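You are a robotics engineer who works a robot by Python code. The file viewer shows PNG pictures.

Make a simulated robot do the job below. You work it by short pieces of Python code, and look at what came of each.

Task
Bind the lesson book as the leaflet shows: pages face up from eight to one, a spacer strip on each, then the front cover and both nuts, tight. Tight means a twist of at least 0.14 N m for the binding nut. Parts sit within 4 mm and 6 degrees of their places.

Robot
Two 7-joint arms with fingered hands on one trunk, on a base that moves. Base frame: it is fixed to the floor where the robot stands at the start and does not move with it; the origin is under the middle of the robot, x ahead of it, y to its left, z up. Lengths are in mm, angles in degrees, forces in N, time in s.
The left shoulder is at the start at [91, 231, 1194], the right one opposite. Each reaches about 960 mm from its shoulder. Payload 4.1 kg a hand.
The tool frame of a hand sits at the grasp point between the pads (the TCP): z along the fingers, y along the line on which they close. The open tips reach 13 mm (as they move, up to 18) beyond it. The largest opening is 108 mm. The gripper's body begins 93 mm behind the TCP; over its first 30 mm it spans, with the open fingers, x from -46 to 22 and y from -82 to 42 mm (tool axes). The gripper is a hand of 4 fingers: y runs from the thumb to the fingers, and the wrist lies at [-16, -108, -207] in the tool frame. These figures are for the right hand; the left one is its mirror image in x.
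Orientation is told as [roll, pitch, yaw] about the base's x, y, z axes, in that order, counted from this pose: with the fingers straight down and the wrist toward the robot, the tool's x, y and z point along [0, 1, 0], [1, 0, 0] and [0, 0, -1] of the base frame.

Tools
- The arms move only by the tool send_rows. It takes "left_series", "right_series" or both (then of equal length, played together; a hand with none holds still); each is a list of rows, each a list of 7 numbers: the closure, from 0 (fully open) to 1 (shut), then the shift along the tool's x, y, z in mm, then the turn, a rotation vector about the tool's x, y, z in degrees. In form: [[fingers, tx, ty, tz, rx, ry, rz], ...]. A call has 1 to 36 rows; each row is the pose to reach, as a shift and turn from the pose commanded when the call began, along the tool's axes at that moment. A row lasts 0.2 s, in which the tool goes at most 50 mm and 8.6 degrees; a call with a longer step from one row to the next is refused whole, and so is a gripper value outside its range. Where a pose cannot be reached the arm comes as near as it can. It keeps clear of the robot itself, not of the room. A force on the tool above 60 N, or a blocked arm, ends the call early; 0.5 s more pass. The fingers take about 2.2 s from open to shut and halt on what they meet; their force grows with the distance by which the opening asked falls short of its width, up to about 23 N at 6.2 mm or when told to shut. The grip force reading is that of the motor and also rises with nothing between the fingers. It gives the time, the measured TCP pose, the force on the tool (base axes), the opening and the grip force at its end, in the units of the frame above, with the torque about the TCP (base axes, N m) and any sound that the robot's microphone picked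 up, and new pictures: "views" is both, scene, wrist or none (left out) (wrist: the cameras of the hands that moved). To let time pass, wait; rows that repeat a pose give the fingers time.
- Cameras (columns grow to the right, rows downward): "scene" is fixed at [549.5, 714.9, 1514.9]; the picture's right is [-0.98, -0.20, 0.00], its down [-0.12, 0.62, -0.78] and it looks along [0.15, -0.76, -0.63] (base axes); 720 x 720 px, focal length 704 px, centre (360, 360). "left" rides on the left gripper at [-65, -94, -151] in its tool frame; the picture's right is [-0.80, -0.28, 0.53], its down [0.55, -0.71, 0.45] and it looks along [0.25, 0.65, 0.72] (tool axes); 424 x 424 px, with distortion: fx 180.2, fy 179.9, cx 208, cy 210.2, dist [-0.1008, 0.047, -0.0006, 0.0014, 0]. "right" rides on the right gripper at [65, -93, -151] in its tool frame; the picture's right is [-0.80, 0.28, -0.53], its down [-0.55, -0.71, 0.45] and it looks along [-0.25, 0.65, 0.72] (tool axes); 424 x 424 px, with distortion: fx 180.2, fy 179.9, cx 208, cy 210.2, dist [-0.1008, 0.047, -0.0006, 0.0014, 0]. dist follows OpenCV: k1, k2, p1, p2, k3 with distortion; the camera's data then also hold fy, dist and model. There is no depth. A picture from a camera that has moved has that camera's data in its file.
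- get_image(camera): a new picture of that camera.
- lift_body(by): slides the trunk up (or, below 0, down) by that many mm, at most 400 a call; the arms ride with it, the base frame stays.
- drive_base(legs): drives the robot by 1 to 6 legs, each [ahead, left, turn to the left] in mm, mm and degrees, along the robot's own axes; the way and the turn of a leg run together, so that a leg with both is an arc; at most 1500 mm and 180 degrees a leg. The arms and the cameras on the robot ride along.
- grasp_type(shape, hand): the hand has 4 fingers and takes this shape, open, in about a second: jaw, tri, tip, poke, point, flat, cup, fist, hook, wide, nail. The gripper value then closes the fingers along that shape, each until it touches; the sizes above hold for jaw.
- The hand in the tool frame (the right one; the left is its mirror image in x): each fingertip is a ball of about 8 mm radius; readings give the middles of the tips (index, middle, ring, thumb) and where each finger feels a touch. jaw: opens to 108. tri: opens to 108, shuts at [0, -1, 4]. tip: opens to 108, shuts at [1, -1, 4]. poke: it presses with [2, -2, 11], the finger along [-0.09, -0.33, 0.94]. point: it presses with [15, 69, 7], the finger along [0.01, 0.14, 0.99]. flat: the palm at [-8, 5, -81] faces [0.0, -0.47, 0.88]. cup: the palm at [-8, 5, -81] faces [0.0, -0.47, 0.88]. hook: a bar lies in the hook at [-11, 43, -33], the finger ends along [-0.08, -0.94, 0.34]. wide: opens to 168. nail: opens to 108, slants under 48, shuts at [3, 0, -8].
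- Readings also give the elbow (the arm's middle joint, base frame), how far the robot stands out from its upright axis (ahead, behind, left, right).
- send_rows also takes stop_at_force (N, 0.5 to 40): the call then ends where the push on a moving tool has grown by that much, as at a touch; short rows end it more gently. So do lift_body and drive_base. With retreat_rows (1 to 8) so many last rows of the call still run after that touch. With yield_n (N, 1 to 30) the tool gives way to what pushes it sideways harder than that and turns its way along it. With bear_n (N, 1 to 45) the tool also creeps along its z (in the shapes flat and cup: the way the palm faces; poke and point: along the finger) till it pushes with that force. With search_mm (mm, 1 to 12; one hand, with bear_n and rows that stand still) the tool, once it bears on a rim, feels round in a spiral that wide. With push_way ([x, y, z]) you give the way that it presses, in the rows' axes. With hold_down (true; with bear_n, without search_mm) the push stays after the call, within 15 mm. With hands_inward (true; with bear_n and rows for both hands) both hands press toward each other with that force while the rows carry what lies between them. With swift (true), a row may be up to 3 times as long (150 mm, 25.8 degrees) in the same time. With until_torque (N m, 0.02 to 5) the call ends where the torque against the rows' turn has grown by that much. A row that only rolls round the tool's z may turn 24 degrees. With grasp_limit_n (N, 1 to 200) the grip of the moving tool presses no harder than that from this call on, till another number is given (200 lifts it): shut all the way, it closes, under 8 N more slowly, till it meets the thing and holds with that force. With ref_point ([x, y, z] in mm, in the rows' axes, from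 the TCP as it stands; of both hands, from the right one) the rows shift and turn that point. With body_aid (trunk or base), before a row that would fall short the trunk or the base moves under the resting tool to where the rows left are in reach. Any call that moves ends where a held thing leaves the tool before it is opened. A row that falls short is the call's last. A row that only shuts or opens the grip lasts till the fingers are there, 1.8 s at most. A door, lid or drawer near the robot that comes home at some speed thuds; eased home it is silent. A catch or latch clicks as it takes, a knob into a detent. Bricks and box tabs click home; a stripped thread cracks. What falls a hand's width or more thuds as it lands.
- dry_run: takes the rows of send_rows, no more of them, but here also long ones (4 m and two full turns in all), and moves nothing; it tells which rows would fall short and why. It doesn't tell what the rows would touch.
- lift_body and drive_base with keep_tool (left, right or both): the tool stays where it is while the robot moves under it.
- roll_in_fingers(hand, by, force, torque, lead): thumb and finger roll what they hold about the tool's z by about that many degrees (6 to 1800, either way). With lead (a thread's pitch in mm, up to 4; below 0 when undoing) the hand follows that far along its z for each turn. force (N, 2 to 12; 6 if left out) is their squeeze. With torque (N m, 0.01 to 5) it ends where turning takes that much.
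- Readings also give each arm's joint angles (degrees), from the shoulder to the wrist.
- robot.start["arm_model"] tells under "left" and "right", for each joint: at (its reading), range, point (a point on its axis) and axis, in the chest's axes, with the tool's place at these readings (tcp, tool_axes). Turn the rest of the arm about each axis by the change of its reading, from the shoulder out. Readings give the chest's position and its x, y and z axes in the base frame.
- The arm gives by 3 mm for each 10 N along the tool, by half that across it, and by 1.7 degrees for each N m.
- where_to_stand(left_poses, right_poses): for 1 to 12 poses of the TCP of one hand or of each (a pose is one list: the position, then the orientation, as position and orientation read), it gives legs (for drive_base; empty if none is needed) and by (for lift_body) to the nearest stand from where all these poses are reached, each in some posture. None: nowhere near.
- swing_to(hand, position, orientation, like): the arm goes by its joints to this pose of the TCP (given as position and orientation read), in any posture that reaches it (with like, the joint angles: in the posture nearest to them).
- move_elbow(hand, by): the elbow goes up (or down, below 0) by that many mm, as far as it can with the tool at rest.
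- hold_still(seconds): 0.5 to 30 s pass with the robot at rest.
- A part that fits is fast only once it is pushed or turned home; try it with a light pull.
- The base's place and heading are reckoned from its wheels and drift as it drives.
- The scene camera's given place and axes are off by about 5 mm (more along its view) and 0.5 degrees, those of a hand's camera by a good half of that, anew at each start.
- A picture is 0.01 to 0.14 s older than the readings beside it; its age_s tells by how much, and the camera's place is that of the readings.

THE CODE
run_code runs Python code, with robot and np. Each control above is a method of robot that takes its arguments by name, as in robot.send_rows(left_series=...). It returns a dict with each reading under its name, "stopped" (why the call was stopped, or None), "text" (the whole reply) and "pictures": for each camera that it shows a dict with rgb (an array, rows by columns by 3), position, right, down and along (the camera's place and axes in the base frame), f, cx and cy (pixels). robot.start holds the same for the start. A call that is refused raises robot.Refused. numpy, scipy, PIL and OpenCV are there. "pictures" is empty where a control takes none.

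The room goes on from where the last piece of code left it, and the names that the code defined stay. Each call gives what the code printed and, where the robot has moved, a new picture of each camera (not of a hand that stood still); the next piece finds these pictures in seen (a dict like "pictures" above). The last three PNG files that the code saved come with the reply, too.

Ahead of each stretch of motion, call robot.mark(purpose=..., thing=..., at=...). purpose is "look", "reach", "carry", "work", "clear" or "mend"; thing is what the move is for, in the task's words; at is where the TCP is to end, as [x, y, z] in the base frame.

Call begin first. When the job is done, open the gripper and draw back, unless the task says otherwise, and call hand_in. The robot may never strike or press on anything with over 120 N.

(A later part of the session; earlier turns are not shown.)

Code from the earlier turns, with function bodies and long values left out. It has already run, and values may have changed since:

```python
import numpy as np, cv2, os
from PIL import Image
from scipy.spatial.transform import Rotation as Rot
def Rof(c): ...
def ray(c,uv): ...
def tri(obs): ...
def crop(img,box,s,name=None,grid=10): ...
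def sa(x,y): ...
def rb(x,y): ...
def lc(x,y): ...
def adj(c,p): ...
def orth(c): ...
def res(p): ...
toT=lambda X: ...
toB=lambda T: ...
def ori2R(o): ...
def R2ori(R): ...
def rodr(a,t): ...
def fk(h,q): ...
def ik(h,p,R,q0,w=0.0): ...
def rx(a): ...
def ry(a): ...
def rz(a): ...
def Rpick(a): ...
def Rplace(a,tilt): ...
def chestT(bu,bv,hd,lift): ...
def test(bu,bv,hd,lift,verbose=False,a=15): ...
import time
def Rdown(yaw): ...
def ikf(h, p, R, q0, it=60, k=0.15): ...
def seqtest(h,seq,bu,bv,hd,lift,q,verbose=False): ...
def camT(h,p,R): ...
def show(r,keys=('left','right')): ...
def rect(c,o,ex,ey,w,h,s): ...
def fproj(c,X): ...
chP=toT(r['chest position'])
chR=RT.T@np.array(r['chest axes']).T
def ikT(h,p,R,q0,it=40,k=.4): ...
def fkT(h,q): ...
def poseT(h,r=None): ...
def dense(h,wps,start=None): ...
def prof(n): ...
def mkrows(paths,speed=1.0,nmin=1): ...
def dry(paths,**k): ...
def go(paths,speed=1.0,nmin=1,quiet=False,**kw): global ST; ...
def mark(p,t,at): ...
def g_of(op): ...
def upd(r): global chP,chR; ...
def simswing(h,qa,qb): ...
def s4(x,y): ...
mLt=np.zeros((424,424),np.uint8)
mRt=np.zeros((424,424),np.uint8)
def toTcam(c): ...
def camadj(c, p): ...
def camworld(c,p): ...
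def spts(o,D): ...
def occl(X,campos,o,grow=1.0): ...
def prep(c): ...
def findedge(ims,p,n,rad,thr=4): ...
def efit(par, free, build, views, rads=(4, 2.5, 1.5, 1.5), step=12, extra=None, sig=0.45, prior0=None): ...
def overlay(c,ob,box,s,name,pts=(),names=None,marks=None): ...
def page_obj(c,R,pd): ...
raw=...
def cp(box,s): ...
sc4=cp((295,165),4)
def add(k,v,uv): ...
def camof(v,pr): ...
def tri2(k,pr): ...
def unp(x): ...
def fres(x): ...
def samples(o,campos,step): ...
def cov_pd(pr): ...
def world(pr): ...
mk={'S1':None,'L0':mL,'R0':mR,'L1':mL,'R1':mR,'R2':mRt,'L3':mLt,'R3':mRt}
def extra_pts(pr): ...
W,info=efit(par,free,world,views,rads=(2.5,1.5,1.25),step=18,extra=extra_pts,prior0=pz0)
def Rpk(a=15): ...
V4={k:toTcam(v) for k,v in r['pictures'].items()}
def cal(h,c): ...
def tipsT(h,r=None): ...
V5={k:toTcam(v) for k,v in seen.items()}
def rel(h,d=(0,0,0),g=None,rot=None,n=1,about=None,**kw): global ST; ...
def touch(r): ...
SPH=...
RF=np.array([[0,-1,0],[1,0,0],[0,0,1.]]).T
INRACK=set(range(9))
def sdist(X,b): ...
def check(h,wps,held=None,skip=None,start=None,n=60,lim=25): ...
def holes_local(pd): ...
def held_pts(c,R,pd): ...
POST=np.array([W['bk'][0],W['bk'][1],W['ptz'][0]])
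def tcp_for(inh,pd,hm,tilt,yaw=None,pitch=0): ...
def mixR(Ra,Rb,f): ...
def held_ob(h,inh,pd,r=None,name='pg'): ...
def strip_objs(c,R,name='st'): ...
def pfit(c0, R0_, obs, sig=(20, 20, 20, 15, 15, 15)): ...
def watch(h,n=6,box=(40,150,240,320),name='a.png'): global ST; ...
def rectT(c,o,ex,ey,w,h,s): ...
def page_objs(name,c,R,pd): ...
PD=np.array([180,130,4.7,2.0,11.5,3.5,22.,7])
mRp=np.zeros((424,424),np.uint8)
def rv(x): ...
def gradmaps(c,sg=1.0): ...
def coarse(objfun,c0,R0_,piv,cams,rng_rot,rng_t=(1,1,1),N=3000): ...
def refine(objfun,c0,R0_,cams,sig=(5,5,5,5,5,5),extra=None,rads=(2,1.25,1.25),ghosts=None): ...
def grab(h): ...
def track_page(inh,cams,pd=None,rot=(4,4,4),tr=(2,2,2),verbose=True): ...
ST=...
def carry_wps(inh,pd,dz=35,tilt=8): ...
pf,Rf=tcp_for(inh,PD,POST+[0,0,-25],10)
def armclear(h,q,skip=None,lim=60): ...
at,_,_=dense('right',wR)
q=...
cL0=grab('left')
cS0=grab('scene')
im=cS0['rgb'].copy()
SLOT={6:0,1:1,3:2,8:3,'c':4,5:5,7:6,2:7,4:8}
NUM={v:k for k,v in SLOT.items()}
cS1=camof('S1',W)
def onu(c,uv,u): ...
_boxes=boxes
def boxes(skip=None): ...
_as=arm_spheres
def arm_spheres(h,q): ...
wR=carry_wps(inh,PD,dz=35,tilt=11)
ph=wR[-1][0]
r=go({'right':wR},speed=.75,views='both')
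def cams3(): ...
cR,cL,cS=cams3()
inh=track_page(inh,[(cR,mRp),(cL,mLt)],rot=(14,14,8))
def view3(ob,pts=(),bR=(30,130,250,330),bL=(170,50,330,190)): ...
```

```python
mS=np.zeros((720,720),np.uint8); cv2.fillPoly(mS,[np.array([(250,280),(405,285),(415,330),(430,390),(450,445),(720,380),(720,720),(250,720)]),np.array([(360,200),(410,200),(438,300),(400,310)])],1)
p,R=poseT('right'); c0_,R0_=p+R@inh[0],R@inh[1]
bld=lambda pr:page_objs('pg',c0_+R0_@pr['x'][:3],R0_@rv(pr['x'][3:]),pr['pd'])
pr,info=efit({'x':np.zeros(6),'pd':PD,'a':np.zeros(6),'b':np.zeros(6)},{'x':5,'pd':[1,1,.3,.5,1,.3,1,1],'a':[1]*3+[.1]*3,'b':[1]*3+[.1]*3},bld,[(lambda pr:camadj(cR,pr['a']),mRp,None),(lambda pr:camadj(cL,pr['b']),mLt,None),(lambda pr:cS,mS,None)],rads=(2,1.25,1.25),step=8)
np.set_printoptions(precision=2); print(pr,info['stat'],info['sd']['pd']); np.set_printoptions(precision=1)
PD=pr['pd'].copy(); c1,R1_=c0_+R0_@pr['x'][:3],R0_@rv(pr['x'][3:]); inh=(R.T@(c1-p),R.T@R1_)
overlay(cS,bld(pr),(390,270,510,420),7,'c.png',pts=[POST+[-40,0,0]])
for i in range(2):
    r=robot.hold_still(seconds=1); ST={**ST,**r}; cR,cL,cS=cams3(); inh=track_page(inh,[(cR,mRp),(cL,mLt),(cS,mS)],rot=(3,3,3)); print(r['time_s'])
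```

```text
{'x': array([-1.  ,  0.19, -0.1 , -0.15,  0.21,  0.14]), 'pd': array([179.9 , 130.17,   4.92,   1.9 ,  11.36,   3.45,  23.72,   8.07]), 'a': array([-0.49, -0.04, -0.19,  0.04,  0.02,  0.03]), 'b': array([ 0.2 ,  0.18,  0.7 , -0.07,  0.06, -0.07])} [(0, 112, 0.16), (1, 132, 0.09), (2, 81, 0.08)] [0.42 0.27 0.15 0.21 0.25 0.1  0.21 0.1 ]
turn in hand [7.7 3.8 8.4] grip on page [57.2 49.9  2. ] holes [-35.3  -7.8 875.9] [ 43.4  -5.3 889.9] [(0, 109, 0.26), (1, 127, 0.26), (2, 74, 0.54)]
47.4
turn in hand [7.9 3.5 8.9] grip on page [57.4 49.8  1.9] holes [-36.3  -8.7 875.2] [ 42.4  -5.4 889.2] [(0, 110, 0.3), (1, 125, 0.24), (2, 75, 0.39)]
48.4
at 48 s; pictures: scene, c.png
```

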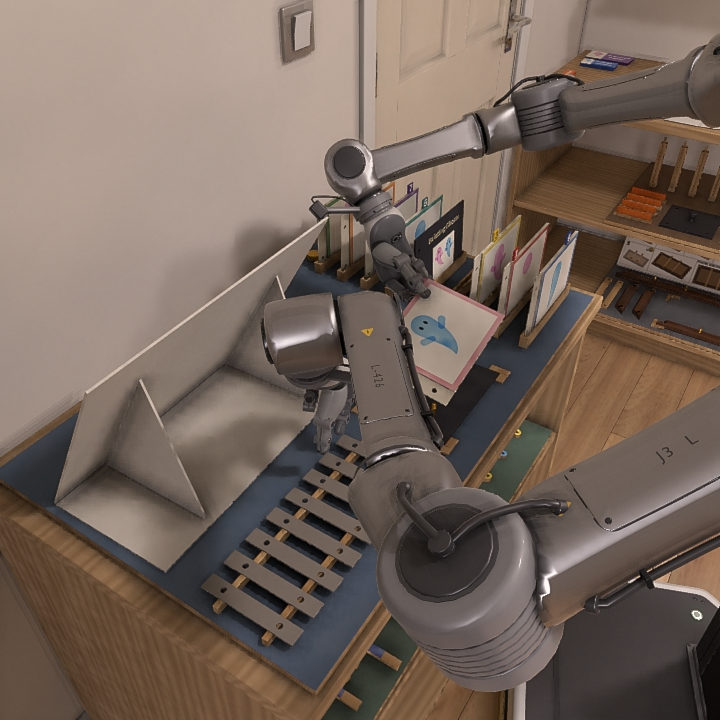

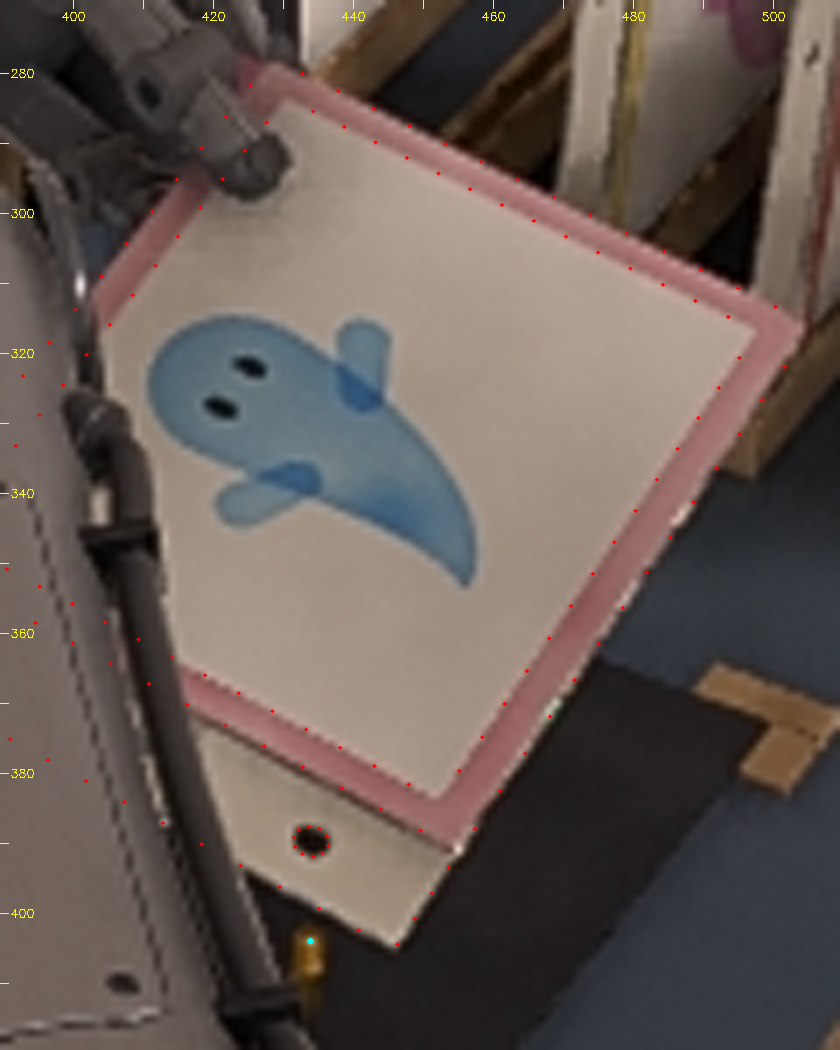

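```python
PD=np.array([180,130,4.95,1.95,11.4,3.45,23.8,8.05])
def page_state(inh,pd=None):
    pd=PD if pd is None else pd
    p,R=poseT('right'); c,Rp=p+R@inh[0],R@inh[1]; H=c+holes_local(pd)@Rp.T; d=H[1]-H[0]
    print('holes-posts N',H[0]-POSTS[0],'F',H[1]-POSTS[1],'tilt %.1f pitch %.1f yaw %.1f'%(np.degrees(np.arcsin(Rp[2,0])),-np.degrees(np.arcsin(Rp[2,1])),np.degrees(np.arctan2(d[1],d[0]))))
    return H
POSTS=np.array([POST+rz(W['bk'][2])@[s*40,0,0] for s in(-1,1)]); print(POSTS)
page_state(inh)
q=ST['right_joint angles']
for tilt,pitch,dz in((12,-5,10),(12,-5,-15),(14,-5,-15),(14,-5,-22),(14,-3,-15),(14,0,-15)):
    p,R=tcp_for(inh,PD,POST+[0,0,dz],tilt,pitch=pitch); q2,e,mg=ikT('right',p,R,q,it=25,k=0); print(tilt,pitch,dz,p,q2.round(),round(e),armclear('right',q2,lim=40)); check('right',[(p,R,1.)],n=5)
```

```text
[[-41.5  -1.1 858. ]
 [ 38.5  -0.3 858. ]]
holes-posts N [ 5.2 -7.6 17.2] F [ 4.  -5.1 31.2] tilt 14.0 pitch -10.0 yaw 2.4
12 -5 10 [  52.  -133.9  900.2] [  45.   46.  -56.   59.  -71.  105. -110.] 0 {'pg5': (30, 5), 'pg6': (9, 6), 'pg7': (15, 6), 'tab5': (38, 3), 'tab7': (29, 6)}
clear: {}
12 -5 -15 [  52.  -133.9  875.2] [  45.   44.  -57.   55.  -72.  104. -113.] 0 {'pg4': (32, 3), 'pg5': (10, 4), 'pg6': (-13, 6), 'pg7': (0, 6), 'tab5': (25, 3), 'tab7': (22, 6)}
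clear: {}
14 -5 -15 [  52.  -132.7  879.8] [  45.   44.  -57.   56.  -72.  104. -111.] 0 {'pg4': (38, 3), 'pg5': (17, 4), 'pg6': (-4, 6), 'pg7': (5, 6), 'tab5': (32, 3), 'tab7': (27, 6)}
clear: {}
14 -5 -22 [  52.  -132.7  872.8] [  45.   43.  -58.   55.  -73.  104. -111.] 0 {'pg4': (33, 3), 'pg5': (11, 4), 'pg6': (-9, 6), 'pg7': (1, 6), 'tab5': (29, 3), 'tab7': (26, 6)}
clear: {}
14 -3 -15 [  52.1 -133.1  878.1] [  45.   43.  -58.   54.  -71.  106. -111.] 0 {'pg4': (33, 3), 'pg5': (10, 4), 'pg6': (-11, 6), 'pg7': (-2, 6), 'tab5': (27, 3), 'tab7': (23, 6)}
clear: {}
14 0 -15 [  52.1 -133.8  875.4] [  45.   42.  -58.   51.  -70.  107. -112.] 0 {'pg4': (25, 3), 'pg5': (0, 4), 'pg6': (-19, 6), 'pg7': (-10, 6), 'tab5': (20, 3), 'tab7': (18, 6)}
clear: {('hand', 'table'): (24.1, np.float64(1.0), 6), ('hand', 'pg6'): (24.7, np.float64(1.0), 19)}
at 48 s; pictures: none, as the robot has not moved
```

```python
def servo(h,cur,des,n=None,speed=None,**kw):
    # cur, des: (point, axes) of the held part in table frame
    Q=des[1]@cur[1].T; rot=np.degrees(Rot.from_matrix(Q).as_rotvec()); d=des[0]-cur[0]
    n=n or int(max(2,np.ceil(np.linalg.norm(d)/8),np.ceil(np.linalg.norm(rot)/2.5)))
    return rel(h,d,rot=rot,about=cur[0],n=n,**kw)
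def page_cur(inh,pd=None):
    pd=PD if pd is None else pd
    p,R=poseT('right'); c,Rp=p+R@inh[0],R@inh[1]; return c+Rp@holes_local(pd).mean(0),Rp
BY=W['bk'][2]
def page_des(dz,tilt,pitch,off=(0,0)): return POST+[off[0],off[1],dz],rz(BY)@ry(pitch)@rx(-tilt)@RF
mark('carry','page 8',poseT('right')[0]+[-4,6,-12])
r=servo('right',page_cur(inh),page_des(12,14,-8)); upd(r); print(armclear('right',r['right_joint angles']))
cR,cL,cS=cams3(); inh=track_page(inh,[(cR,mRp),(cL,mLt),(cS,mS)],rot=(3,3,3)); page_state(inh)
view3(held_ob('right',inh,PD),POSTS,bR=(50,170,170,270),bL=(175,80,295,175))
```

```text
t 49.3 stopped: None
right T [  48.  -132.8  909.1] ori [-67.3, 73.1, -114.7] F [-0.2, 0.3, -0.3] M [-0.08, 0.0, 0.01] open 0.9 gf 10.0 q [44.8, 48.2, -55.1, 66.0, -71.7, 102.1, -103.9]
{'pg5': (44, 5), 'pg6': (30, 6), 'pg7': (41, 6), 'tab5': (54, 3), 'tab7': (49, 6)}
turn in hand [7.9 3.6 8.8] grip on page [56.9 49.9  1.6] holes [-40.4  -0.4 864.4] [ 38.8   0.2 875.4] [(0, 109, 0.23), (1, 131, 0.24), (2, 69, 0.36)]
holes-posts N [1.1 0.7 6.4] F [ 0.4  0.5 17.3] tilt 14.0 pitch -7.9 yaw 0.4
at 49 s; pictures: scene, right, a.png, b.png
```

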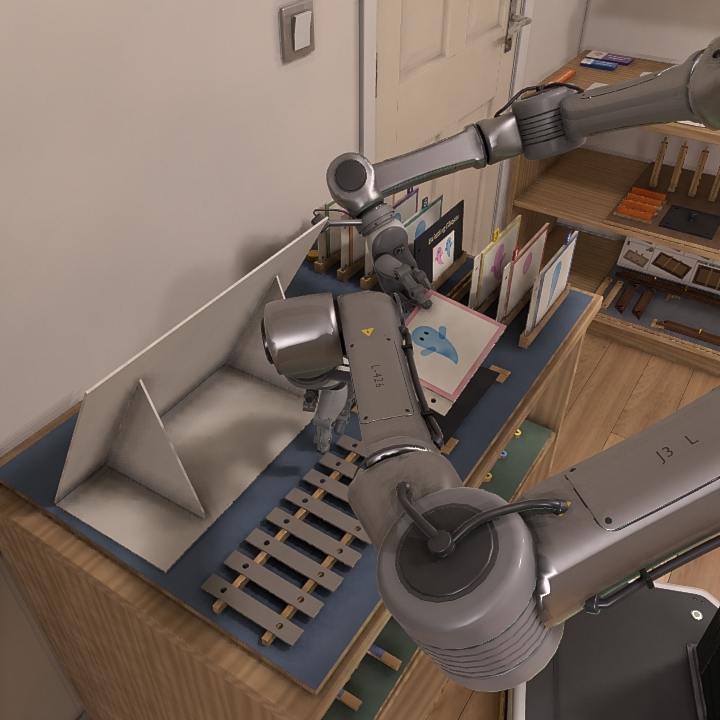

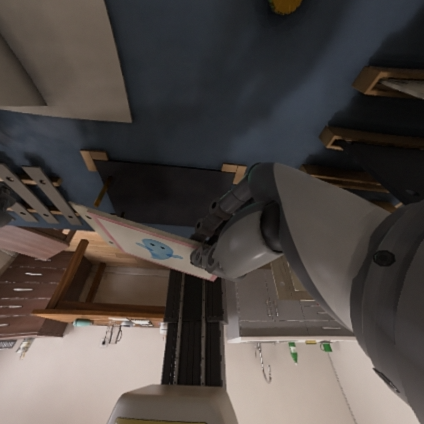

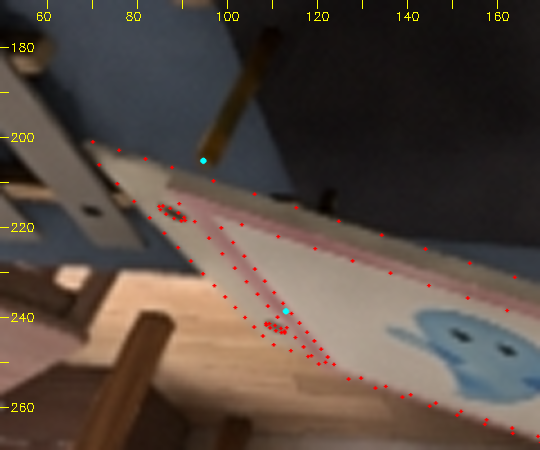

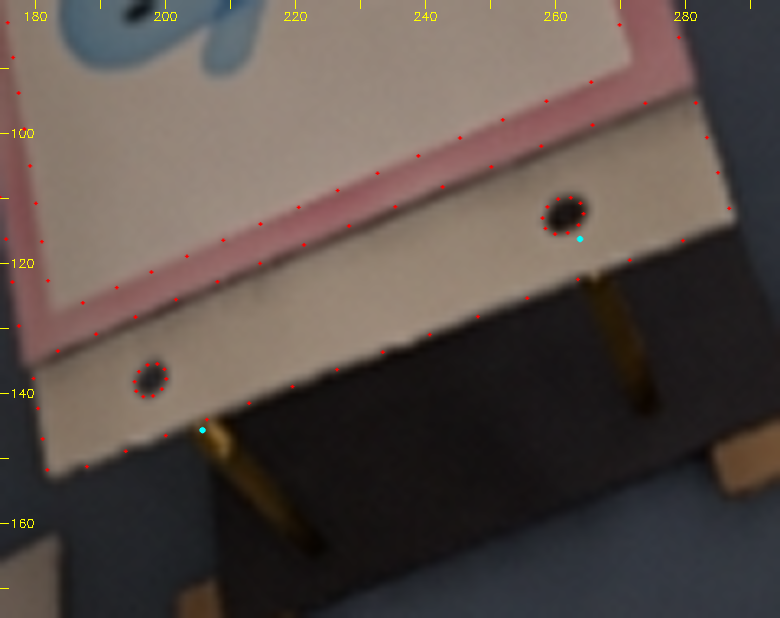

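```python
r=rel('right',(-.7,-.6,-15),n=4,stop_at_force=4); upd(r); print(armclear('right',r['right_joint angles']))
def look_page(rot=(3,3,3),pd=None):
    global cR,cL,cS,inh
    pd=PD if pd is None else pd
    cR,cL,cS=cams3(); inh=track_page(inh,[(cR,mRp),(cL,mLt),(cS,mS)],pd=pd,rot=rot); H=page_state(inh,pd)
    ob=held_ob('right',inh,pd); u=fproj(cL,POST)[0].astype(int); box=(u[0]-60,u[1]-45,u[0]+60,u[1]+45)
    Image.fromarray(np.hstack([overlay(cL,ob,box,5,None,pts=POSTS),crop(cL['rgb'],box,5,grid=0)])).save('a.png')
look_page()
```

```text
t 50.6 stopped: None
right T [  48.4 -133.3  893.1] ori [-67.4, 73.1, -114.9] F [-0.2, 0.0, -0.5] M [-0.02, 0.01, 0.02] open 0.7 gf 10.3 q [44.2, 47.3, -55.7, 64.2, -72.4, 101.4, -105.5]
{'pg4': (51, 3), 'pg5': (30, 5), 'pg6': (14, 6), 'pg7': (29, 6), 'tab5': (43, 3), 'tab7': (40, 6)}
turn in hand [5.2 6.4 8.4] grip on page [55.7 50.8  1.7] holes [-40.4   1.4 859.1] [ 39.2   0.3 866.8] [(0, 114, 0.29), (1, 137, 0.3), (2, 69, 0.31)]
holes-posts N [1.1 2.5 1.1] F [0.8 0.6 8.8] tilt 11.0 pitch -5.6 yaw -0.8
at 51 s; pictures: scene, right, a.png
```

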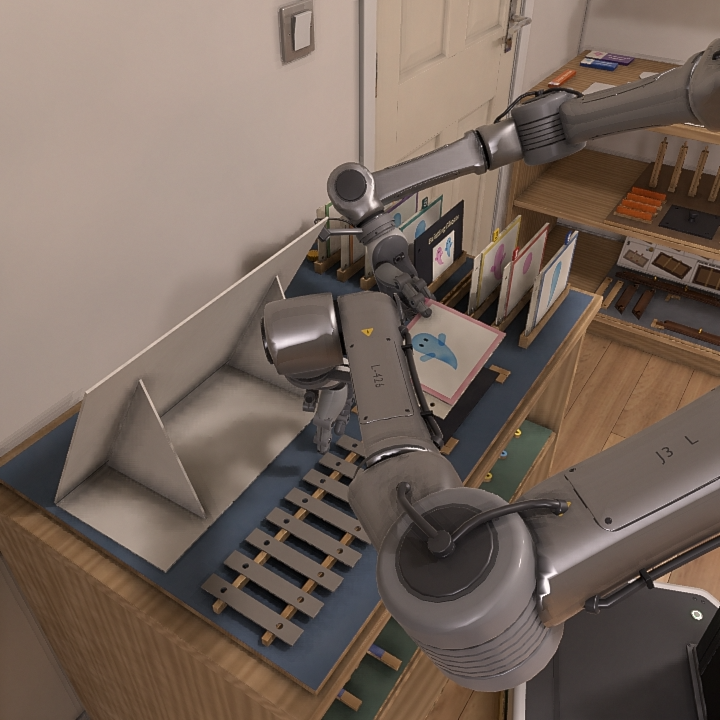

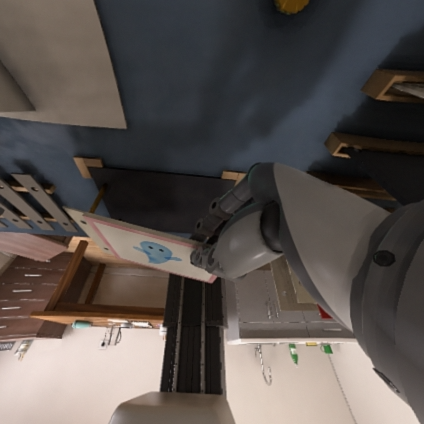

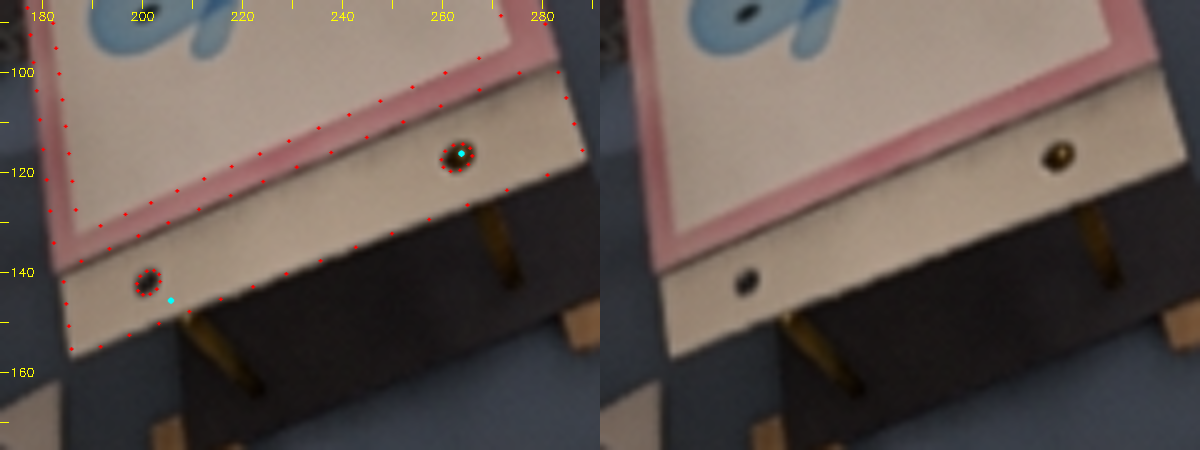

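```python
r=rel('right',(-.9,-2.2,0),n=2); look_page()
```

```text
t 51.5 stopped: None
right T [  47.  -136.6  892.5] ori [-67.2, 73.2, -114.8] F [-0.3, -0.2, -0.6] M [-0.03, -0.04, -0.01] open 0.2 gf 9.6 q [44.0, 47.6, -55.6, 64.6, -72.4, 101.3, -105.5]
turn in hand [3.  4.6 8.9] grip on page [56.5 50.5  1.4] holes [-42.2  -1.5 858.6] [ 37.7  -2.9 863.2] [(0, 115, 0.3), (1, 136, 0.27), (2, 73, 0.38)]
holes-posts N [-0.6 -0.4  0.6] F [-0.8 -2.6  5.1] tilt 12.6 pitch -3.2 yaw -1.0
at 51 s; pictures: scene, a.png
```

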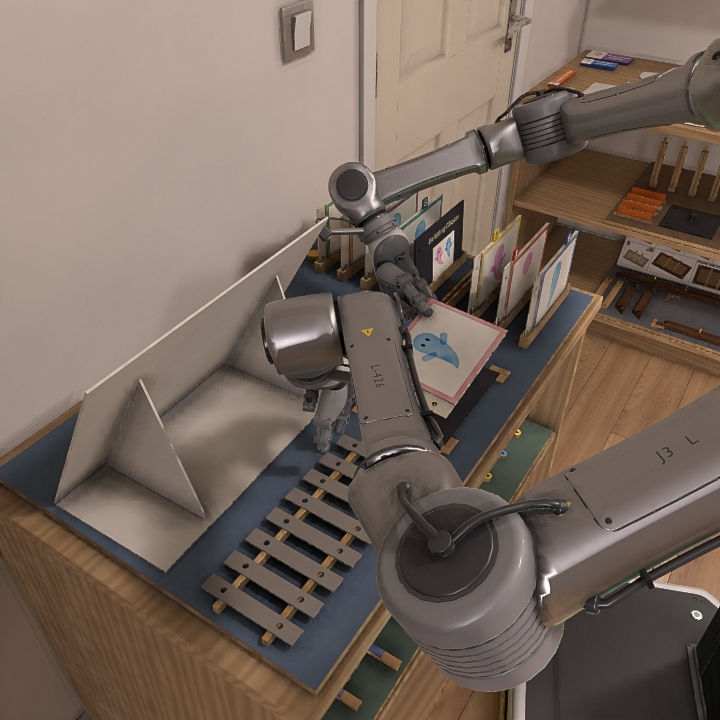

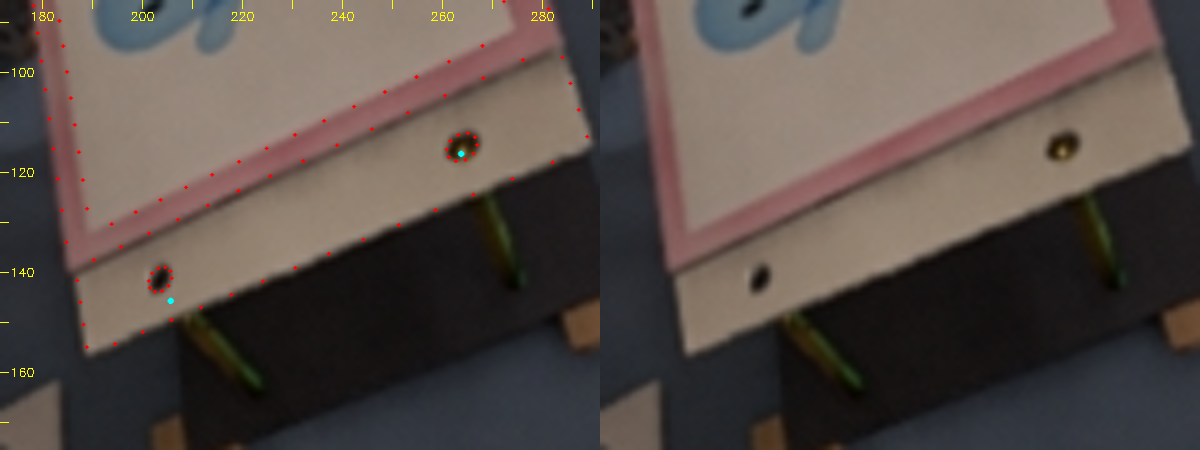

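```python
def zoom(c,X,half=10,s=20,pts=(),gain=1.6):
    u=np.round(fproj(c,np.array(X,float))[0]).astype(int); box=(u[0]-half,u[1]-half,u[0]+half,u[1]+half)
    c2=dict(c); c2['rgb']=np.clip(255*(c['rgb']/255.)**(1/gain),0,255).astype(np.uint8)
    im=crop(c2['rgb'],box,s,grid=0)
    for P_ in pts:
        q=(fproj(c,np.array(P_,float))[0]-box[:2]+.5)*s; cv2.circle(im,tuple((q*16-8).astype(int)),32,(0,255,255),-1,cv2.LINE_AA,4)
    return im
def postpts(i): return [POSTS[i]+[0,0,-dz] for dz in(0,2.7,8,16,24)]
row1=[zoom(cL,POSTS[0],pts=[POSTS[0]]),zoom(cS,POSTS[0],pts=[POSTS[0]]),zoom(cR,POSTS[1],pts=postpts(1))]
row2=[zoom(cL0,POSTS[0],pts=postpts(0)),zoom(cL0,POSTS[1],pts=postpts(1)),zoom(cS1,POSTS[0],pts=postpts(0))]
row3=[zoom(cS1,POSTS[1],pts=postpts(1)),zoom(cal('left',V5['left']),POSTS[0],pts=postpts(0)),zoom(camof('R0',W),POSTS[0],pts=postpts(0))]
Image.fromarray(np.vstack([np.hstack(x) for x in(row1,row2,row3)])).save('a.png')
```

```text
at 51 s; pictures: a.png
```

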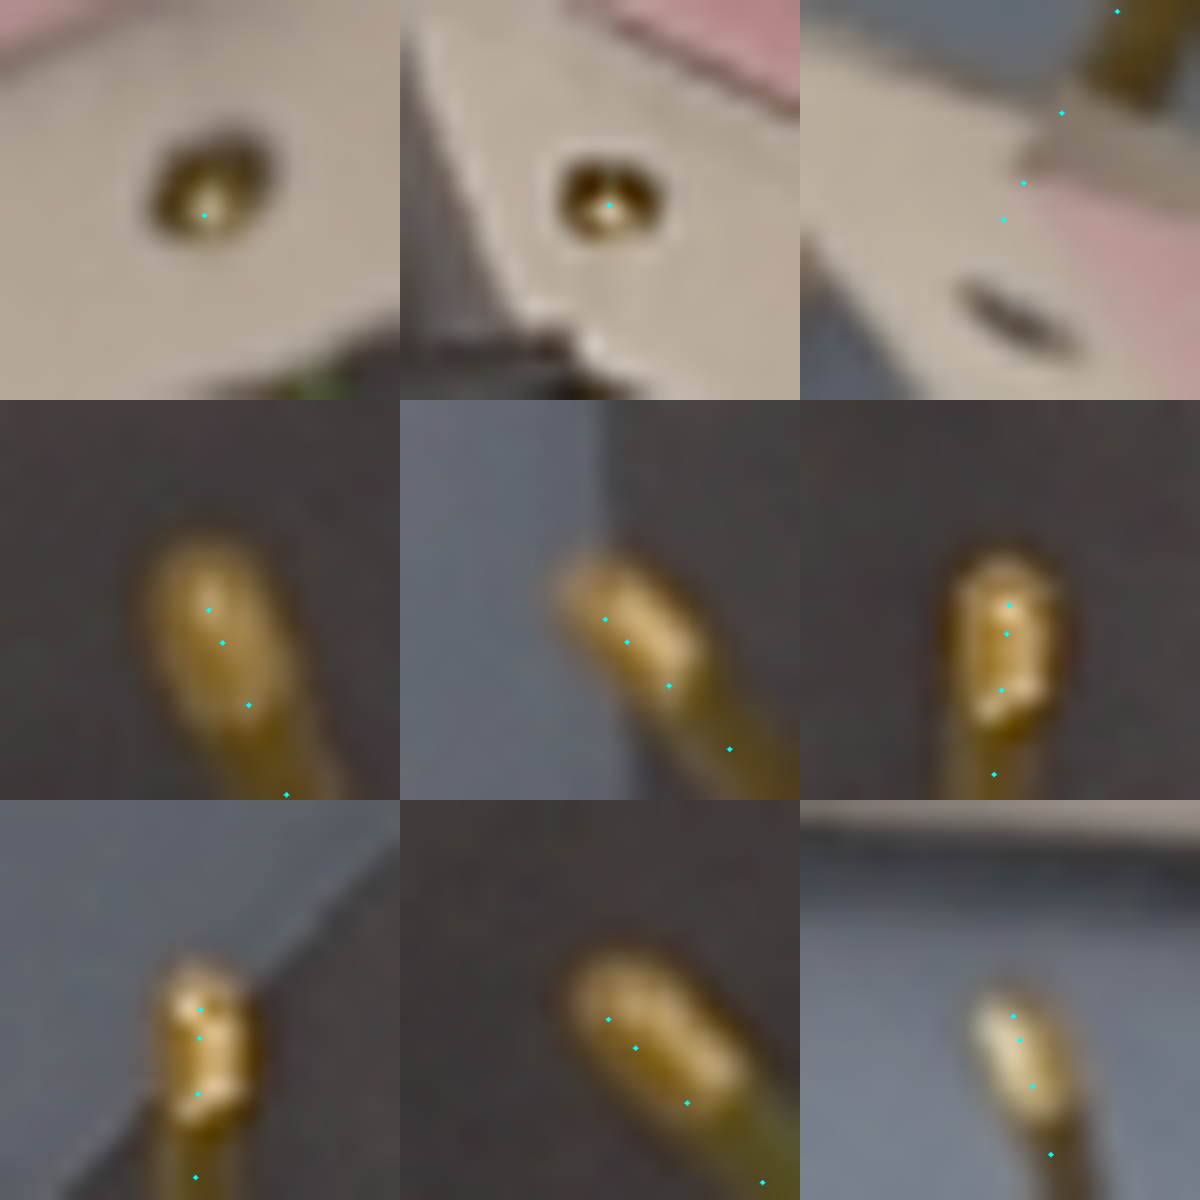

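```python
box=(190,100,330,200)
A=crop(cL0['rgb'],box,4.2,grid=0);B=crop(cL['rgb'],box,4.2,grid=0)
g=lambda im:np.clip(255*(im.mean(-1)/110.)**.7,0,255)
Image.fromarray(np.dstack([g(A),g(B),g(B)]).astype(np.uint8)).resize((1176,840)).save('a.png')
ims=[rectT(c,[85,30,807],[0,-1,0],[-1,0,0],220,170,2.7) for c in(cL0,cS1,cR,camof('L0',W))]
Image.fromarray(np.clip(255*(np.vstack([np.hstack(ims[:2]),np.hstack(ims[2:])])/255.)**.7,0,255).astype(np.uint8)).save('b.png')
```

```text
at 51 s; pictures: a.png, b.png
```

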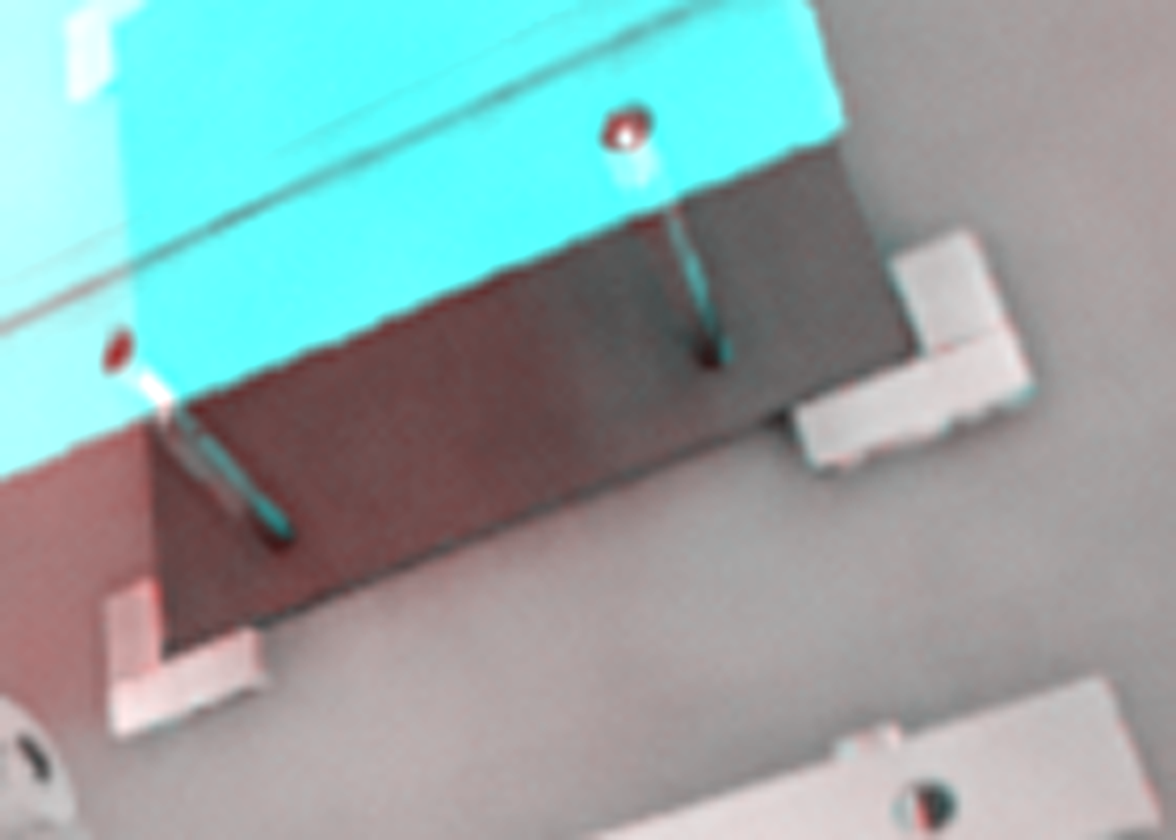

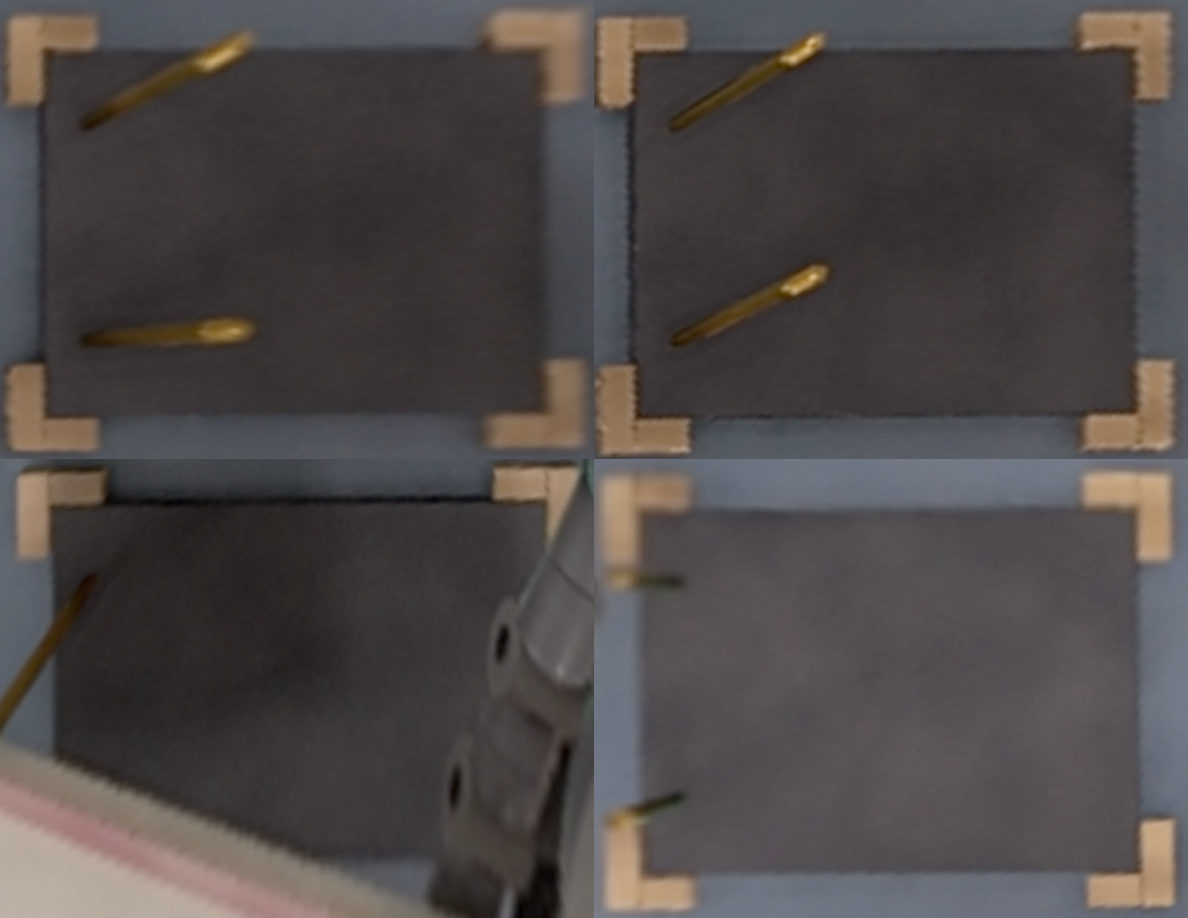

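```python
_s2=samples; _sp=spts; _oc=occl
def samples(o,campos,step):
    if 'cyl' not in o: return _s2(o,campos,step)
    v=campos-o['c']; v/=np.linalg.norm(v); s=np.cross([0,0,1.],v); s/=np.linalg.norm(s); upv=np.cross(v,s); out=[]
    for t in np.linspace(.1,.9,4):
        for sg in(-1,1): out.append(np.r_[3,sg*s,0,0,1,t])
    for a in np.radians([30,60,90,120,150]): out.append(np.r_[3,np.cos(a)*s+np.sin(a)*upv,-np.sin(a)*s+np.cos(a)*upv,0])
    return np.array(out)
def spts(o,D):
    if 'cyl' not in o: return _sp(o,D)
    return o['c']+D[:,1:4]*o['cyl'][0]-np.outer(D[:,7],[0,0,o['cyl'][1]])
def occl(X,campos,o,grow=1.0):
    if 'cyl' in o: return _oc(X,campos,dict(c=o['c']-[0,0,25],R=np.eye(3),h=np.array([3,3,28.])),grow)
    return _oc(X,campos,o,o.get('grow',grow))
def uncal(c,p):
    Rc=Rof(c).T@rv(p[3:6]).T; d=dict(c); d['position']=c['position']-Rc@p[:3]; d['right'],d['down'],d['along']=Rc.T; return d
def jig_objs(pr):
    u,v,a=pr['bk']; Lb,Wb,tb,ho=pr['bd']; R=rz(a); zt=pr['zt'][0]; gp,w,al,hj=pr['jg']; ob={}
    c=np.array([u,v,zt+hj/2])+R@[0,ho-Lb/2,0]
    for i,(sx,sy) in enumerate([(1,1),(1,-1),(-1,1),(-1,-1)]):
        x0,y0=Wb/2+gp,Lb/2+gp
        ob['ja%d'%i]=dict(c=c+R@[sx*(x0+w/2),sy*(y0+w-al/2),0],R=R,h=np.array([w,al,hj])/2,grow=.3,skip=[(0,-sx)])
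        ob['jb%d'%i]=dict(c=c+R@[sx*(x0+w-al/2),sy*(y0+w/2),0],R=R,h=np.array([al,w,hj])/2,grow=.3,skip=[(1,-sy)])
    return ob
def post_objs(pr):
    return {'post%d'%i:dict(c=np.r_[pr['bk'][:2],pr['ptz'][0]]+rz(pr['bk'][2])@[s*40,0,0],R=np.eye(3),cyl=(pr['pr'][0],7)) for i,s in enumerate((-1,1))}
def cov_pd(pr): Lb,Wb,tb,ho=pr['bd']; return [Lb,Wb,tb,tb,ho,3.45,22]
def world2(pr):
    ob=world(pr); ob.update(jig_objs(pr)); ob.update(post_objs(pr)); ob['back']['grow']=.2
    for i in range(9): ob['rack%d'%i]['c'][2]=pr['zt'][0]+10
    return ob
p,R=poseT('right'); cH,RH=p+R@inh[0],R@inh[1]
def world3(pr):
    ob=world2(pr); o=page_objs('pg',cH+RH@pr['x'][:3],RH@rv(pr['x'][3:]),PD); ob.update(o); return ob
raw.update({'L4':V4['left'],'R4':V4['right'],'L5':uncal(cL0,W['heL']),'L6':uncal(cL,W['heL']),'R6':uncal(cR,W['heR']),'S6':uncal(cS,W['sc'])})
for c in raw.values(): prep(c)
W2=dict(W); W2.update(pd=PD,jg=[.5,12,33,3],pr=[2.9],x=np.zeros(6),pz=[0.],zt=[803.5],sd=[130,20.5,2.5,3.45,13.5],bd=[185,135,2.3,13.7])
for i in range(9): W2['p%d'%i]=[-66+52.2*i-(1.2 if i==4 else 0),-353.5+.3*i,0,.4]
for v in('L4','R4','L5','L6','R6'): W2['n'+v]=np.zeros(6)
alln=set(world3({k:np.array(v,float) for k,v in W2.items()}))
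# per view: which things were there
_efit_src=None
pre=alln-{'pgs','pgb'}; post5=pre-{'p3s','p3b','s0'}; post6=alln-{'p3s','p3b','s0'}
mk.update(L4=mLt,R4=mRt,L5=mLt,L6=mLt,R6=mRp,S6=mS)
import inspect
def efit2(par,free,build,views,**k):
    # views carry the set of things present; absent ones neither show nor hide anything
    global occl
    keep=occl; state={}
    def mkcf(cf,nm):
        def f(pr): state['nm']=nm; return cf(pr)
        return f
    def b2(pr):
        ob=build(pr)
        for k_,o in ob.items(): o['name']=k_
        return ob
    def oc(X,cp_,o,grow=1.0):
        if state['nm'] is not None and o['name'] not in state['nm']: return np.zeros(len(X),bool)
        return keep(X,cp_,o,grow)
    occl=oc
    try: return efit(par,free,b2,[(mkcf(cf,nm),m,nm) for cf,m,nm in views],**k)
    finally: occl=keep
vs={'S1':pre,'L0':pre,'R0':pre,'L1':pre,'R1':pre,'L3':pre,'R3':pre,'L4':pre,'R4':pre,'L5':post5,'L6':post6,'R6':post6,'S6':{'pgs','pgb','ja3','jb3'}}
views=[((lambda pr,v=v:camof(v,pr)),mk[v],nm_) for v,nm_ in vs.items()]
free={'zt':5,'sd':[.3,.7,.7,0,2],'bk':[5,5,1],'bd':[1,1,.5,1],'pz':.5,'jg':[.5,1,2,1],'pr':.4,'ptz':3,'x':4,'heL':[3]*3+[.3]*3,'heR':[3]*3+[.3]*3,'sc':[7]*3+[.6]*3,'drv':[4,4,.4]}
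for v in vs:
    if v[0]!='S': free['n'+v]=[.3]*3+[.06]*3
for i in range(8): free['s%d'%i]=[3,3,.5]
for i in range(9): free['p%d'%i]=[3,1.5,1.5,.5]
pz0={k:np.zeros(len(W2[k])) for k in W2 if k[:2] in('he','sc','dr','nL','nR')}
t=time.time(); W3,info=efit2(W2,free,world3,views,rads=(3,1.5,1.25),step=22,prior0=pz0); print(time.time()-t,info['stat'])
np.set_printoptions(precision=2)
for k in free: print(k,W3[k],info['sd'][k])
np.set_printoptions(precision=1)
```

```text
64.54354190826416 [(0, 887, 0.24), (1, 617, 0.18), (2, 496, 0.18), (3, 425, 0.19), (4, 522, 0.22), (5, 560, 0.33), (6, 318, 0.23), (7, 568, 0.34), (8, 283, 0.22), (9, 596, 0.43), (10, 513, 0.35), (11, 152, 0.28), (12, 52, 0.16)]
zt [804.14] [0.35]
sd [129.64  20.91   1.03   3.45  11.98] [0.1  0.07 0.14 0.   0.16]
bk [-2.49 -0.02  0.26] [0.22 0.3  0.04]
bd [185.43 135.41   1.38  14.43] [0.2  0.15 0.18 0.17]
pz [-2.04] [0.16]
jg [ 0.49 11.95 31.31  1.6 ] [0.45 0.45 0.11 0.19]
pr [2.49] [0.08]
ptz [855.35] [0.41]
x [-2.45 -1.51  0.43 -0.07  0.18 -0.15] [0.31 0.24 0.34 0.1  0.07 0.08]
heL [ 4.43  4.67 -0.06 -0.08 -0.07  0.21] [0.33 0.34 0.33 0.04 0.03 0.04]
heR [ 1.24  0.56 -0.41  0.08  0.11 -0.01] [0.39 0.32 0.33 0.04 0.04 0.04]
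sc [-6.53 -2.03 -3.72 -0.3  -0.1  -0.2 ] [0.85 0.82 0.61 0.04 0.04 0.03]
drv [0.59 1.58 0.03] [0.45 0.37 0.05]
nL0 [ 0.14  0.16  0.11 -0.01  0.01 -0.08] [0.26 0.26 0.23 0.04 0.04 0.04]
nR0 [ 0.03 -0.08  0.04 -0.05  0.04  0.04] [0.27 0.27 0.26 0.04 0.04 0.04]
nL1 [ 0.29  0.19  0.45 -0.03  0.07 -0.09] [0.27 0.26 0.25 0.04 0.04 0.03]
nR1 [ 0.06  0.2  -0.03 -0.04 -0.03  0.03] [0.24 0.26 0.23 0.04 0.04 0.04]
nL3 [-0.59 -0.21 -0.55  0.06 -0.07  0.14] [0.19 0.2  0.17 0.04 0.03 0.03]
nR3 [ 0.23  0.41 -0.38 -0.05  0.02 -0.07] [0.23 0.23 0.2  0.04 0.04 0.04]
nL4 [-0.16 -0.64 -0.18 -0.    0.03  0.05] [0.18 0.19 0.17 0.03 0.03 0.03]
nR4 [-0.13 -0.46  0.45  0.13 -0.03 -0.07] [0.22 0.22 0.19 0.04 0.04 0.04]
nL5 [ 0.25  0.23  0.1  -0.01 -0.03  0.01] [0.18 0.19 0.16 0.03 0.04 0.03]
nL6 [ 0.11  0.32  0.06 -0.   -0.01 -0.02] [0.18 0.19 0.16 0.03 0.04 0.03]
nR6 [-0.18 -0.06 -0.09  0.01  0.    0.07] [0.25 0.29 0.27 0.05 0.04 0.04]
s0 [-12.59  92.24   0.19] [0.26 0.29 0.15]
s1 [-12.79 131.11   0.26] [0.26 0.28 0.1 ]
s2 [-12.99 169.     0.22] [0.27 0.28 0.07]
s3 [-13.2  207.44   0.23] [0.29 0.28 0.07]
s4 [-13.32 246.     0.22] [0.3  0.29 0.08]
s5 [-13.44 284.62   0.05] [0.33 0.31 0.14]
s6 [-13.64 323.4    0.34] [0.37 0.34 0.18]
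s7 [-14.02 361.24   0.36] [0.38 0.34 0.17]
p0 [ -67.58 -353.8    -0.31    0.18] [0.3  0.38 0.07 0.06]
p1 [ -15.82 -353.5    -0.1     0.32] [0.3  0.34 0.05 0.05]
p2 [  37.29 -353.37   -0.74    0.33] [0.3  0.32 0.06 0.06]
p3 [  91.33 -352.83   -1.69    0.45] [0.31 0.3  0.07 0.07]
p4 [ 139.75 -354.19   -1.65    0.55] [0.44 0.34 0.14 0.14]
p5 [ 194.92 -352.42   -1.7     0.27] [0.35 0.29 0.12 0.11]
p6 [ 245.85 -351.99   -1.22    0.37] [0.41 0.3  0.14 0.12]
p7 [ 298.66 -351.68   -1.79    0.28] [0.44 0.31 0.15 0.14]
p8 [ 351.69 -351.33   -2.21    0.44] [0.45 0.33 0.15 0.15]
at 51 s; pictures: none, as the robot has not moved
```

```python
def resplot(pr,info,vi,box,s):
    c=info['views'][vi][0](pr); im=crop(c['rgb'],box,s)
    for m,r_ in zip(info['M'],info['rr']):
        if m[0]!=vi: continue
        for q,n,e in zip(m[3],m[4],r_):
            a=(q-box[:2]+.5)*s; b=a-n*e*s*6
            cv2.line(im,tuple(a.astype(int)),tuple(b.astype(int)),(255,0,0),1,cv2.LINE_AA); cv2.circle(im,tuple(a.astype(int)),1,(0,255,0),-1)
    return im
Image.fromarray(resplot(W3,info,9,(60,0,424,424),2.8)).save('a.png')
Image.fromarray(resplot(W3,info,7,(130,90,424,424),3.4)).save('b.png')
```

```text
at 51 s; pictures: a.png, b.png
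```

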